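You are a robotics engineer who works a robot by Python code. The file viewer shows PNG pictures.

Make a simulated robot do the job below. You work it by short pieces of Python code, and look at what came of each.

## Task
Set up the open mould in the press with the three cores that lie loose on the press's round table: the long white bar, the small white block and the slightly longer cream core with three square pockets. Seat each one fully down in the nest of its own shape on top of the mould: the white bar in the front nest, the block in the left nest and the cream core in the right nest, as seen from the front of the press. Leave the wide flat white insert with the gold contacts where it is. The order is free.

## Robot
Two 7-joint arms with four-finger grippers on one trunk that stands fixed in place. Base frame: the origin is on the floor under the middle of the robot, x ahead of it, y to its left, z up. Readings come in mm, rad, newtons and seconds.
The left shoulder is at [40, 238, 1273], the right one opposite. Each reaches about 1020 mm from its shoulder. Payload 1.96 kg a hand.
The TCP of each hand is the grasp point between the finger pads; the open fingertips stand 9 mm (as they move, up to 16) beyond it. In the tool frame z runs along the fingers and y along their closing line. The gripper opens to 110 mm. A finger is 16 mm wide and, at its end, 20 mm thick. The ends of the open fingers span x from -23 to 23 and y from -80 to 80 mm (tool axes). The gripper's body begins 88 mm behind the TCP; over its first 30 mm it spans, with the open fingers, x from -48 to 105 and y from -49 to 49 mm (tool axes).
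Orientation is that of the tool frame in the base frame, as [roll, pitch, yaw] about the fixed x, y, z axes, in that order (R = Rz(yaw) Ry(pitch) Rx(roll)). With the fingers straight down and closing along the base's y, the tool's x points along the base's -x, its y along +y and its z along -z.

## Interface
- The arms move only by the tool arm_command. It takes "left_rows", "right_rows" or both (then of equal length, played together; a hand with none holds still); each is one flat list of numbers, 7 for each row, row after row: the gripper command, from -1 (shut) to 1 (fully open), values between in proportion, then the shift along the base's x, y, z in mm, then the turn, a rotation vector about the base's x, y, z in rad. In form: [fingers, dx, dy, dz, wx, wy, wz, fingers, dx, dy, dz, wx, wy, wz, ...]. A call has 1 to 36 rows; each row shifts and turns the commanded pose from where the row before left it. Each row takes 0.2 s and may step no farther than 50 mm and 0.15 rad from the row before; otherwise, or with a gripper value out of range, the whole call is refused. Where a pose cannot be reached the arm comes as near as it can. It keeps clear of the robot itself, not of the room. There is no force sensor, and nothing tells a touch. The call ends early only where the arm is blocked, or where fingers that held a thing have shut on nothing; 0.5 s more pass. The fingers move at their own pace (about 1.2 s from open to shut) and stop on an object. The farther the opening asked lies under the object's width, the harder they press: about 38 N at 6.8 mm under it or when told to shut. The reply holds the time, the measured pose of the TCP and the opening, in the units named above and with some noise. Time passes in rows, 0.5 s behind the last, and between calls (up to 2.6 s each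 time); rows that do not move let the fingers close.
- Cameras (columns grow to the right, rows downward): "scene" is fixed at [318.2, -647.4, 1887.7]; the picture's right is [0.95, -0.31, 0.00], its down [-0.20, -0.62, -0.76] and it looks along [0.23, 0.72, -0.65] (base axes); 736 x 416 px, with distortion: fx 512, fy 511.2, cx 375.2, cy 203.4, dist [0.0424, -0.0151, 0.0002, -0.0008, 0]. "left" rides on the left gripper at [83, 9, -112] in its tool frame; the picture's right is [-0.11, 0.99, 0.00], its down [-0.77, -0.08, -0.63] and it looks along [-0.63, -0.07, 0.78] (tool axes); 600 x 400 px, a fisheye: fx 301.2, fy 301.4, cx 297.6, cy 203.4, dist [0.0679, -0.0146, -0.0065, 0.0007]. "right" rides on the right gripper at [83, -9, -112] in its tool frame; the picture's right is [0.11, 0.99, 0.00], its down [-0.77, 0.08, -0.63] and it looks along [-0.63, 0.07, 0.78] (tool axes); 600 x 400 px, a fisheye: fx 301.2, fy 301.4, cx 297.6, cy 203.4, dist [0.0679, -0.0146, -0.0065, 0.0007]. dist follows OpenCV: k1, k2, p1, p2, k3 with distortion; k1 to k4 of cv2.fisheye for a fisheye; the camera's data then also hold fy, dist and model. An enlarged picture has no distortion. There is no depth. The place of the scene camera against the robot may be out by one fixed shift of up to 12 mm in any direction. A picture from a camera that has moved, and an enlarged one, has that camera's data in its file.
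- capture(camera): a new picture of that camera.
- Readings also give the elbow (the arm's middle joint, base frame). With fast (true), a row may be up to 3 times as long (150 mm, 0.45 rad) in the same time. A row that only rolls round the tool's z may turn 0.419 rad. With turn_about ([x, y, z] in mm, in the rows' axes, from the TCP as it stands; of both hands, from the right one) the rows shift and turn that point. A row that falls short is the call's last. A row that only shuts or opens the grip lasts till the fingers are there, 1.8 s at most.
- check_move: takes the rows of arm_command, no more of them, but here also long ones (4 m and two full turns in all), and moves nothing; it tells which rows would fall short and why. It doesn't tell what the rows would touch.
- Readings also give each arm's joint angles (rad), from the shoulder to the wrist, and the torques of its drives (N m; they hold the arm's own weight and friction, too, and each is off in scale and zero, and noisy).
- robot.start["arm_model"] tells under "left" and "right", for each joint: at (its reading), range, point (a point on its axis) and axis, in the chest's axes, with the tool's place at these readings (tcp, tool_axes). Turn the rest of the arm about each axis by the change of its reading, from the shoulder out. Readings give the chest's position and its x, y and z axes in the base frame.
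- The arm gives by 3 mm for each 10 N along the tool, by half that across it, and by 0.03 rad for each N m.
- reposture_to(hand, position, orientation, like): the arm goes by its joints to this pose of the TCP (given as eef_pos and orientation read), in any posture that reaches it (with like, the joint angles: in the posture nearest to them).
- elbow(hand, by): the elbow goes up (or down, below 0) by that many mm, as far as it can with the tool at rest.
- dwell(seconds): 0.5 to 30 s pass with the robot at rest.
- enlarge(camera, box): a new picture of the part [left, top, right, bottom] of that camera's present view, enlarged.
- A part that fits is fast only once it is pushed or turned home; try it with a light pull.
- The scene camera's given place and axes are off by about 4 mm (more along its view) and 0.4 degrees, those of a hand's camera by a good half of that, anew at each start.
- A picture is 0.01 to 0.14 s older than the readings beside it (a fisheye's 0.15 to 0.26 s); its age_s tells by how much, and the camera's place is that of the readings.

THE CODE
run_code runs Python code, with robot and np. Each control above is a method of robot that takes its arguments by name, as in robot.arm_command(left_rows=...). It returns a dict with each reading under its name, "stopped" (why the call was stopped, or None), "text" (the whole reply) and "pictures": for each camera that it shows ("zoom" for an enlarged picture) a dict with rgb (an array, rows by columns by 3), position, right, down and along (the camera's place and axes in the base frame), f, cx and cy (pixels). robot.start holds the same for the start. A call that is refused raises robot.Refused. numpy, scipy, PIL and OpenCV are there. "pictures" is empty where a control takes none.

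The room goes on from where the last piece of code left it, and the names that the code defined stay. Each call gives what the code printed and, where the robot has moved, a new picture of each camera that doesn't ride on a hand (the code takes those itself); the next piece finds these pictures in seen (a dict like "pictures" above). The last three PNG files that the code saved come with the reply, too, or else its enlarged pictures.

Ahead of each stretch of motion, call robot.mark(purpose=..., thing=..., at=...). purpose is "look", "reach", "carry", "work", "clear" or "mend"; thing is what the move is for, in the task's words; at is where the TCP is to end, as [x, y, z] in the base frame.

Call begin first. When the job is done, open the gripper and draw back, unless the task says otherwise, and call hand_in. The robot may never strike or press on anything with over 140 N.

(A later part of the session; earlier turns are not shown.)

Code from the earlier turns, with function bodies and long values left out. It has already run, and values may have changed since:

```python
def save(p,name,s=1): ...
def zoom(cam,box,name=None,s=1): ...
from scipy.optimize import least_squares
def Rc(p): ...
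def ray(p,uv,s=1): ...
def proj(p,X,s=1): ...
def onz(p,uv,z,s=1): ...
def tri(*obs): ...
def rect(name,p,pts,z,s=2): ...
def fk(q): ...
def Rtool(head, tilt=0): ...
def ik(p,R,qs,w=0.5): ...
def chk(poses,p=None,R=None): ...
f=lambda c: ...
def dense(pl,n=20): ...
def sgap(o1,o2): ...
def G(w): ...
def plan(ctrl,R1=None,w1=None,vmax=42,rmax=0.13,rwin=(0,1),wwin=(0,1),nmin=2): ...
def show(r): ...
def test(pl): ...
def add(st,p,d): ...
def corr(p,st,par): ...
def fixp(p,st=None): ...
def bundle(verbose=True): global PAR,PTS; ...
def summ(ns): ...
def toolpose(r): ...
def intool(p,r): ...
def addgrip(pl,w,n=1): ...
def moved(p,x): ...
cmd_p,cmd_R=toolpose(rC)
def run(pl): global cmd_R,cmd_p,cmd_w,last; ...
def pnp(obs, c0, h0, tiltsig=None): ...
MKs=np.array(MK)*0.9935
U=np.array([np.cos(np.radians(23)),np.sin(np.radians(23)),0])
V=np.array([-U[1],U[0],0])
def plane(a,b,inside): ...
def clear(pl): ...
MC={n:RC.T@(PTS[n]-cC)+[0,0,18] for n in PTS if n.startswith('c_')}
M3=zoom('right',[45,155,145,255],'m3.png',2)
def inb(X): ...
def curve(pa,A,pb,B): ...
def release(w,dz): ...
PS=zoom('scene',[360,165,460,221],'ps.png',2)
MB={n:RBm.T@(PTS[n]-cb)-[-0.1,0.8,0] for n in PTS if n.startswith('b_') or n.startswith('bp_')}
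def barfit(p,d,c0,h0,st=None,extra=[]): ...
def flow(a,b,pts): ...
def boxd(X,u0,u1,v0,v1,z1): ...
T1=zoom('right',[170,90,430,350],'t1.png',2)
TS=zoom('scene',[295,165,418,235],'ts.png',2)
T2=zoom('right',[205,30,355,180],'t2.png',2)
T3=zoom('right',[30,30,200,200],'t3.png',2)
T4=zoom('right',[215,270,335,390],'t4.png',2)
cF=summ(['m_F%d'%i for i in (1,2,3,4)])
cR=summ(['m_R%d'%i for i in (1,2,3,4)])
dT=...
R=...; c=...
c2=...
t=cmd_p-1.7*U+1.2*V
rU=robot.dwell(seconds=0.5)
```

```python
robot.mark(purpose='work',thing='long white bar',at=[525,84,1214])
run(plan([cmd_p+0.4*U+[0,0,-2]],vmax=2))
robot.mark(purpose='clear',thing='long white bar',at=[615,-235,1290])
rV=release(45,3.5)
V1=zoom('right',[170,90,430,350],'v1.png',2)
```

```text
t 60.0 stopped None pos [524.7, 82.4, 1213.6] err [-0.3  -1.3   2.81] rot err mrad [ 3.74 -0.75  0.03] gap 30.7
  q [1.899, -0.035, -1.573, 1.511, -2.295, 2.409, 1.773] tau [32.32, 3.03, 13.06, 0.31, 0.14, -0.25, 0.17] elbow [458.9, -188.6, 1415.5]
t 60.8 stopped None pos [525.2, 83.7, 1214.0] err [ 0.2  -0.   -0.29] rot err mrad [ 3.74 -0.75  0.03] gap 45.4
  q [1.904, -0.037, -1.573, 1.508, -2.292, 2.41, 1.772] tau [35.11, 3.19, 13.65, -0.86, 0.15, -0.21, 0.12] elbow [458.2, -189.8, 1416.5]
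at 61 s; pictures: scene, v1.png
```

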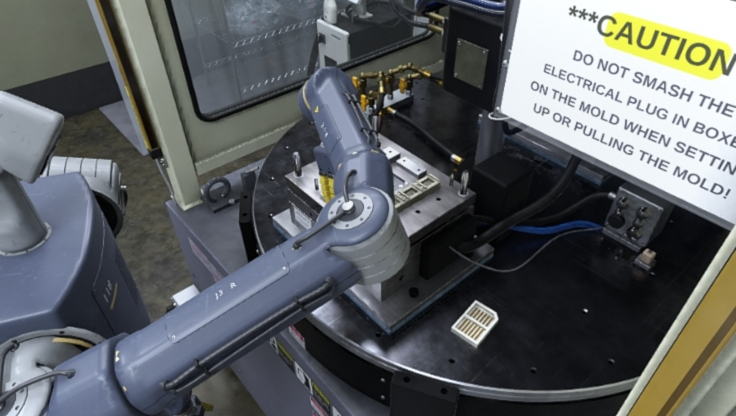

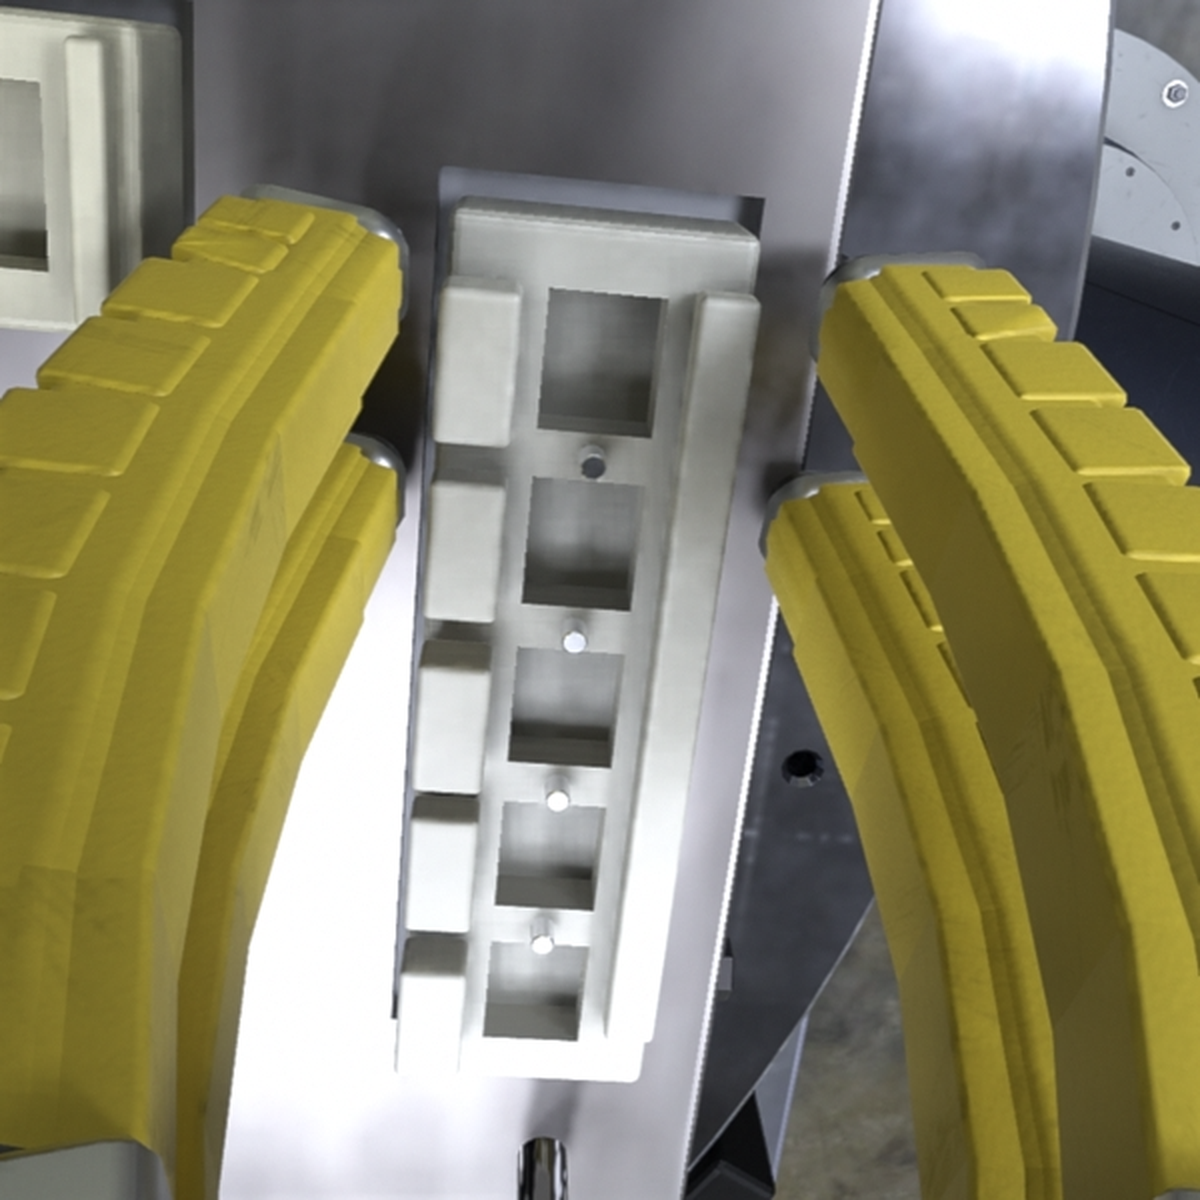

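```python
robot.mark(purpose='clear',thing='long white bar',at=[615,-250,1285])
pl=plan([[cmd_p[0],cmd_p[1],1305],[560,0,1310],[615,-250,1285]],None,110,vmax=40,wwin=(.22,.5));test(pl);clear(pl)
run(pl);rW=robot.dwell(seconds=0.5);show(rW)
W1=zoom('scene',[300,150,450,235],'w1.png',2)
W2=zoom('scene',[300,180,400,236],'w2.png',2)
W3=zoom('scene',[420,285,543,355],'w3.png',2)
```

```text
14 rows every row is in reach
[[ 525.   84. 1221.  142.   88.]
 [ 525.   83. 1239.  141.   87.]
 [ 528.   78. 1270.  136.   81.]
 [ 535.   59. 1302.  119.   61.]
 [ 549.   25. 1308.   89.   24.]
 [ 559.  -11. 1306.   61.   13.]
 [ 568.  -48. 1303.   35.   51.]
 [ 577.  -85. 1300.   41.   89.]
 [ 586. -121. 1297.   48.  126.]
 [ 594. -158. 1294.   34.  164.]
 [ 603. -195. 1290.    8.  202.]
 [ 610. -225. 1287.   -4.  233.]
 [ 614. -244. 1286.   -1.  252.]
 [ 615. -250. 1285.    1.  258.]]
t 64.1 stopped None pos [613.5, -250.9, 1284.8] err [-1.5 -0.9 -0.2] rot err mrad [ 2.11 -4.53  4.03] gap 110.0
  q [2.089, 0.586, -1.763, 1.627, -2.286, 2.334, 1.265] tau [34.29, -4.68, 13.04, -0.92, -0.24, -0.42, 0.07] elbow [376.7, -455.2, 1458.6]
t 64.6 stopped None pos [614.7, -251.2, 1285.6] err [-0.3 -1.2  0.6] rot err mrad [ 1.4  -7.92  6.03] gap 110.0
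  q [2.087, 0.585, -1.765, 1.625, -2.288, 2.334, 1.265] tau [33.77, -4.22, 13.8, -1.22, -0.23, -0.44, 0.13] elbow [377.3, -453.6, 1459.0]
at 65 s; pictures: scene, w1.png, w2.png, w3.png
```

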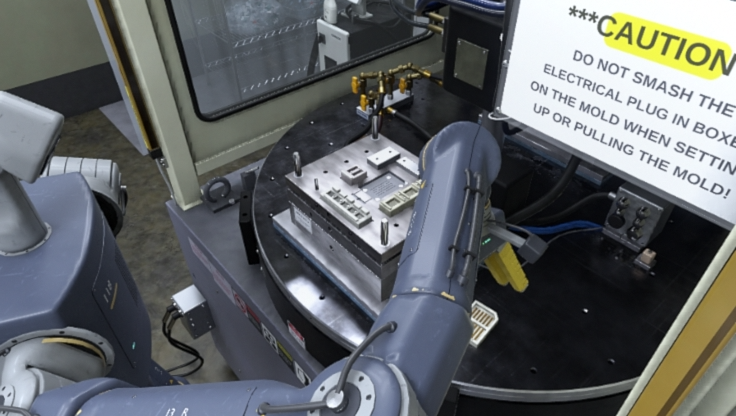

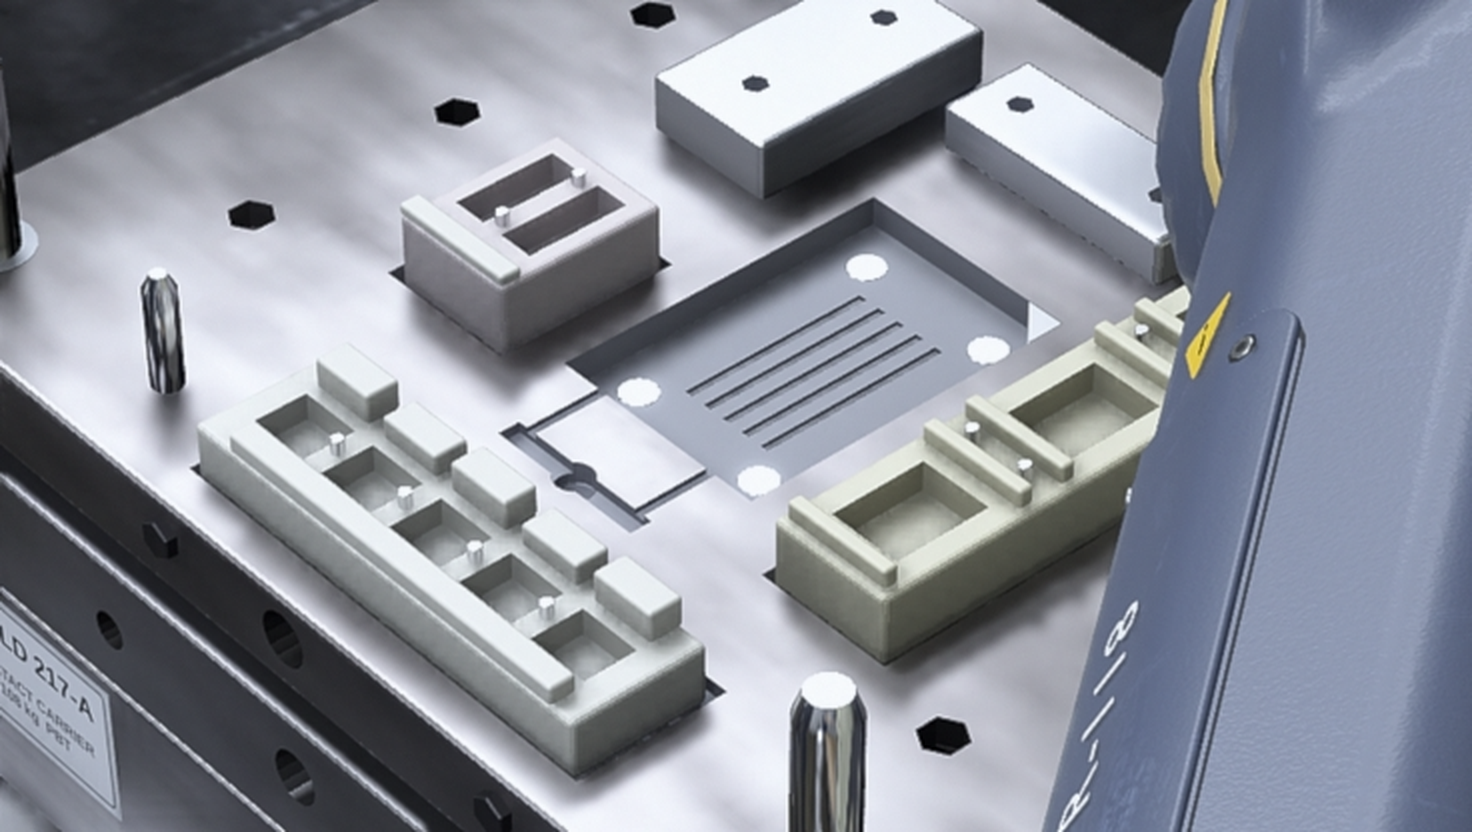

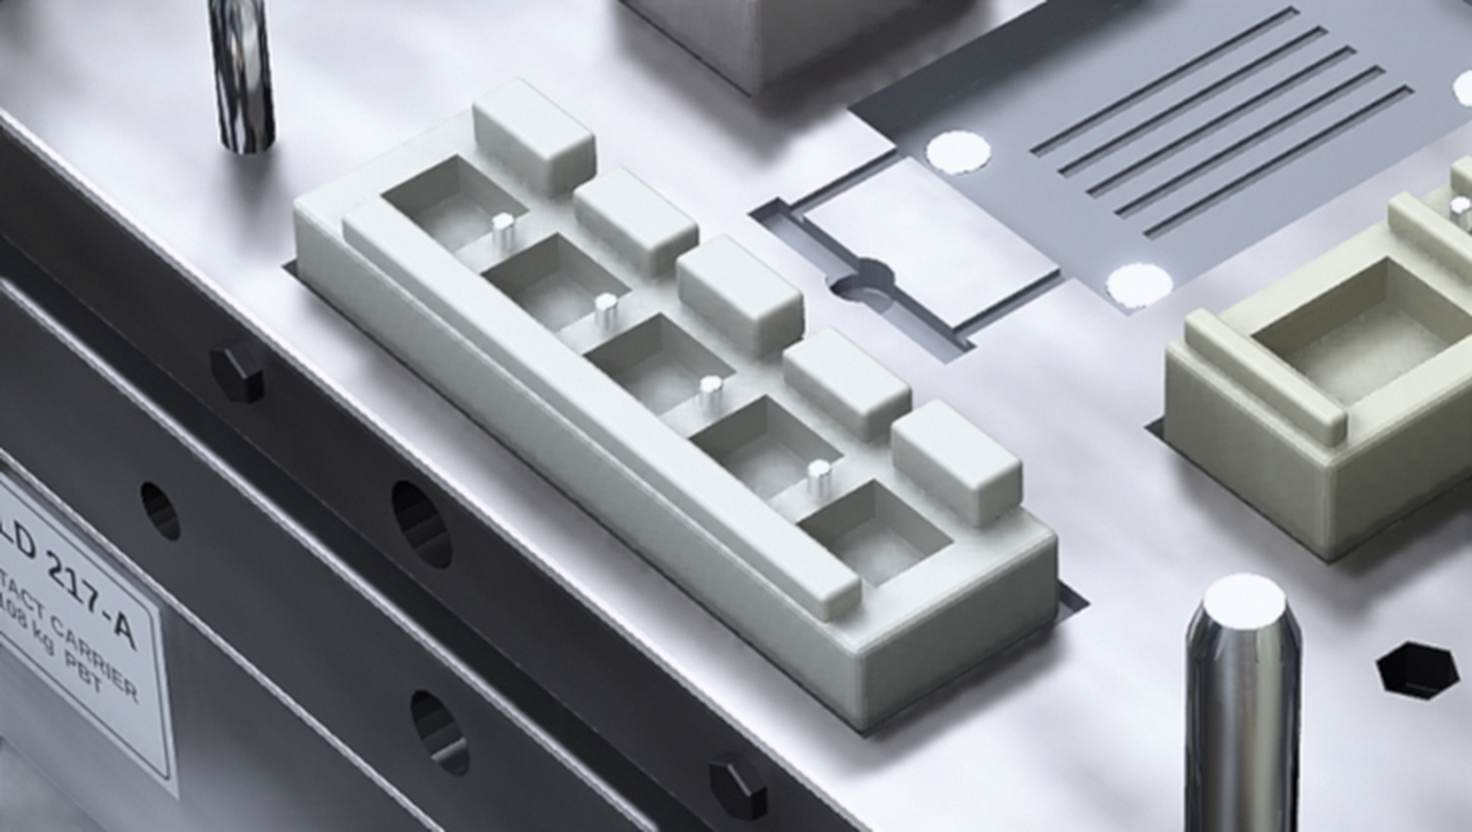

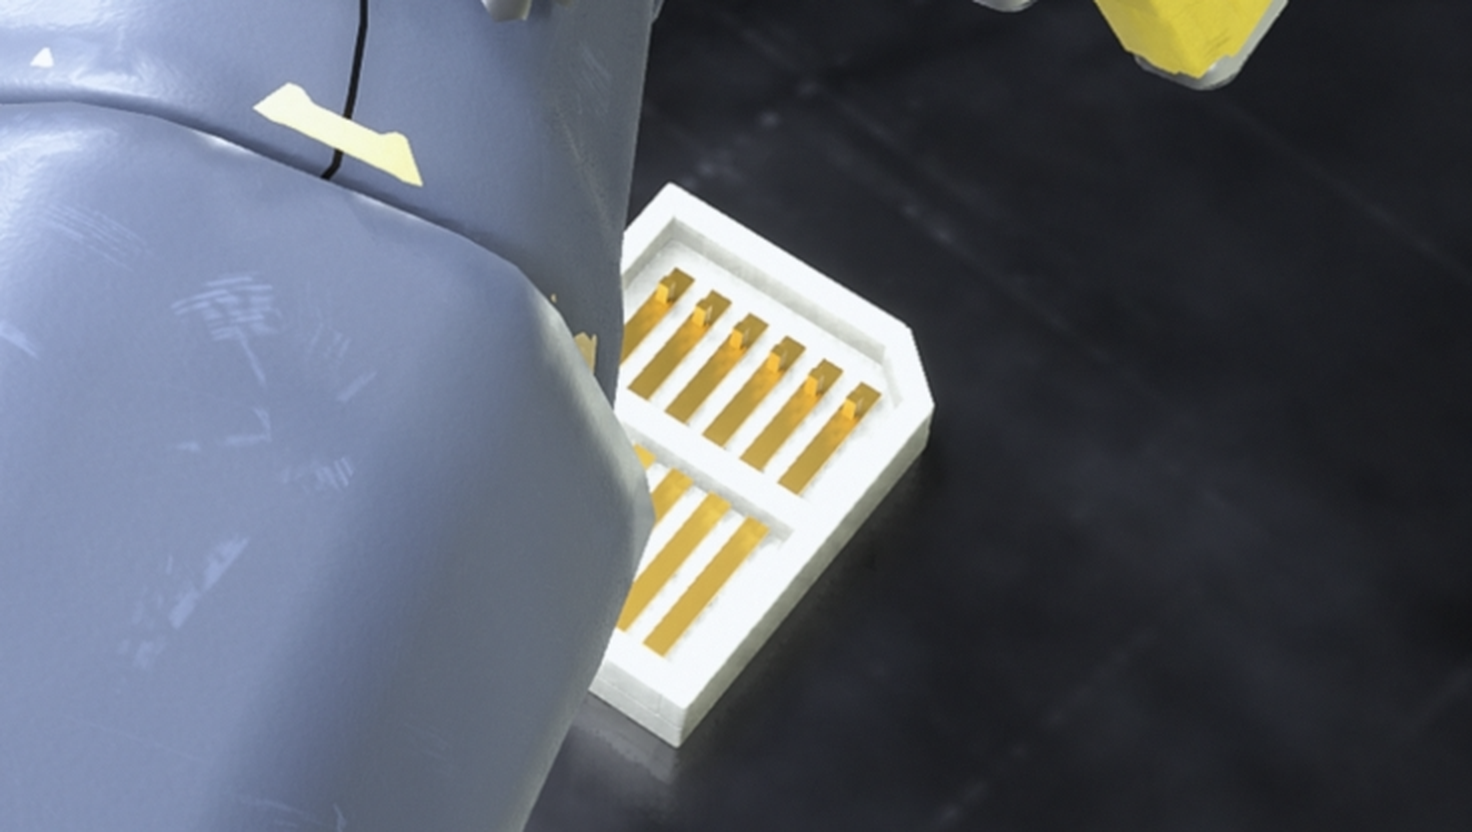

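```python
ref=dict(m_F2=(441,167),m_F1=(765,198),m_F3=(391,1018),m_R1=(193,1))
sg=np.r_[1,1,1,3,3,3]
s=least_squares(lambda x:np.r_[(proj(moved(fixp(V1),x),[PTS[k] for k in ref],2)-list(ref.values())).ravel(),x/sg],np.zeros(6));print(s.x,np.abs(s.fun).max())
VV=moved(fixp(V1),s.x)
dv=dict(b_10=(550,287),b_20=(669,298),b_9=(536,428),b_19=(652,438),b_7=(521,603),b_17=(631,611),b_5=(507,761),b_15=(611,768),b_3=(494,905),b_13=(593,911),b_1=(482,1036),b_11=(578,1041))
dw=dict(b_1=(457,154),b_2=(530,210),b_3=(558,232),b_4=(633,291),b_5=(661,312),b_6=(738,373),b_7=(766,394),b_8=(845,456),b_9=(874,479),b_10=(954,541))
c,R,h=pnp([(VV,[MB[k] for k in dv],list(dv.values())),(fixp(W2,'S'),[MB[k] for k in dw],list(dw.values()))],cF,-67)
print('bar',(c-cF)@U,(c-cF)@V,(c-cF)[2],'floor',PTS['d_F1'][2]-cF[2])
cL=summ(['m_L%d'%i for i in (1,2,3,4)])
c,R,h=pnp([(fixp(W1,'S'),MKs[:4],[(551,152),(455,202),(528,255),(625,204)]),(fixp(M3,'N'),MKs[:4],[(346,513),(520,804),(875,830),(745,545)])],[556,213,1190],-156.7)
print('block top over floor',c[2]+MKs[0,2]-PTS['d_L1'][2],'height',PTS['k_1'][2]-PTS['t_1'][2])
```

```text
[-0.28 -0.83 -0.01  0.8   1.6   0.27] 0.90116967321228
centre [ 511.67  119.38 1188.96] tilt [-0.5   0.04] head -67.11 maxres 1.79
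bar -0.3014835509611225 1.6630196784186027 -4.439958160637389 floor -4.0000159957180585
m_L1 centre [ 557.93  212.88 1193.4 ] len [49.53 39.77 49.59 39.47] ang [  22.67  113.01 -156.98  -66.91]
centre [ 558.25  212.55 1190.42] tilt [-0.22  0.28] head -157.3 maxres 1.34
block top over floor 20.890479626269553 height 21.068676094003195
at 65 s; pictures: none, as the robot has not moved
```

Request:
hand_in()

```text
Handed in.
```

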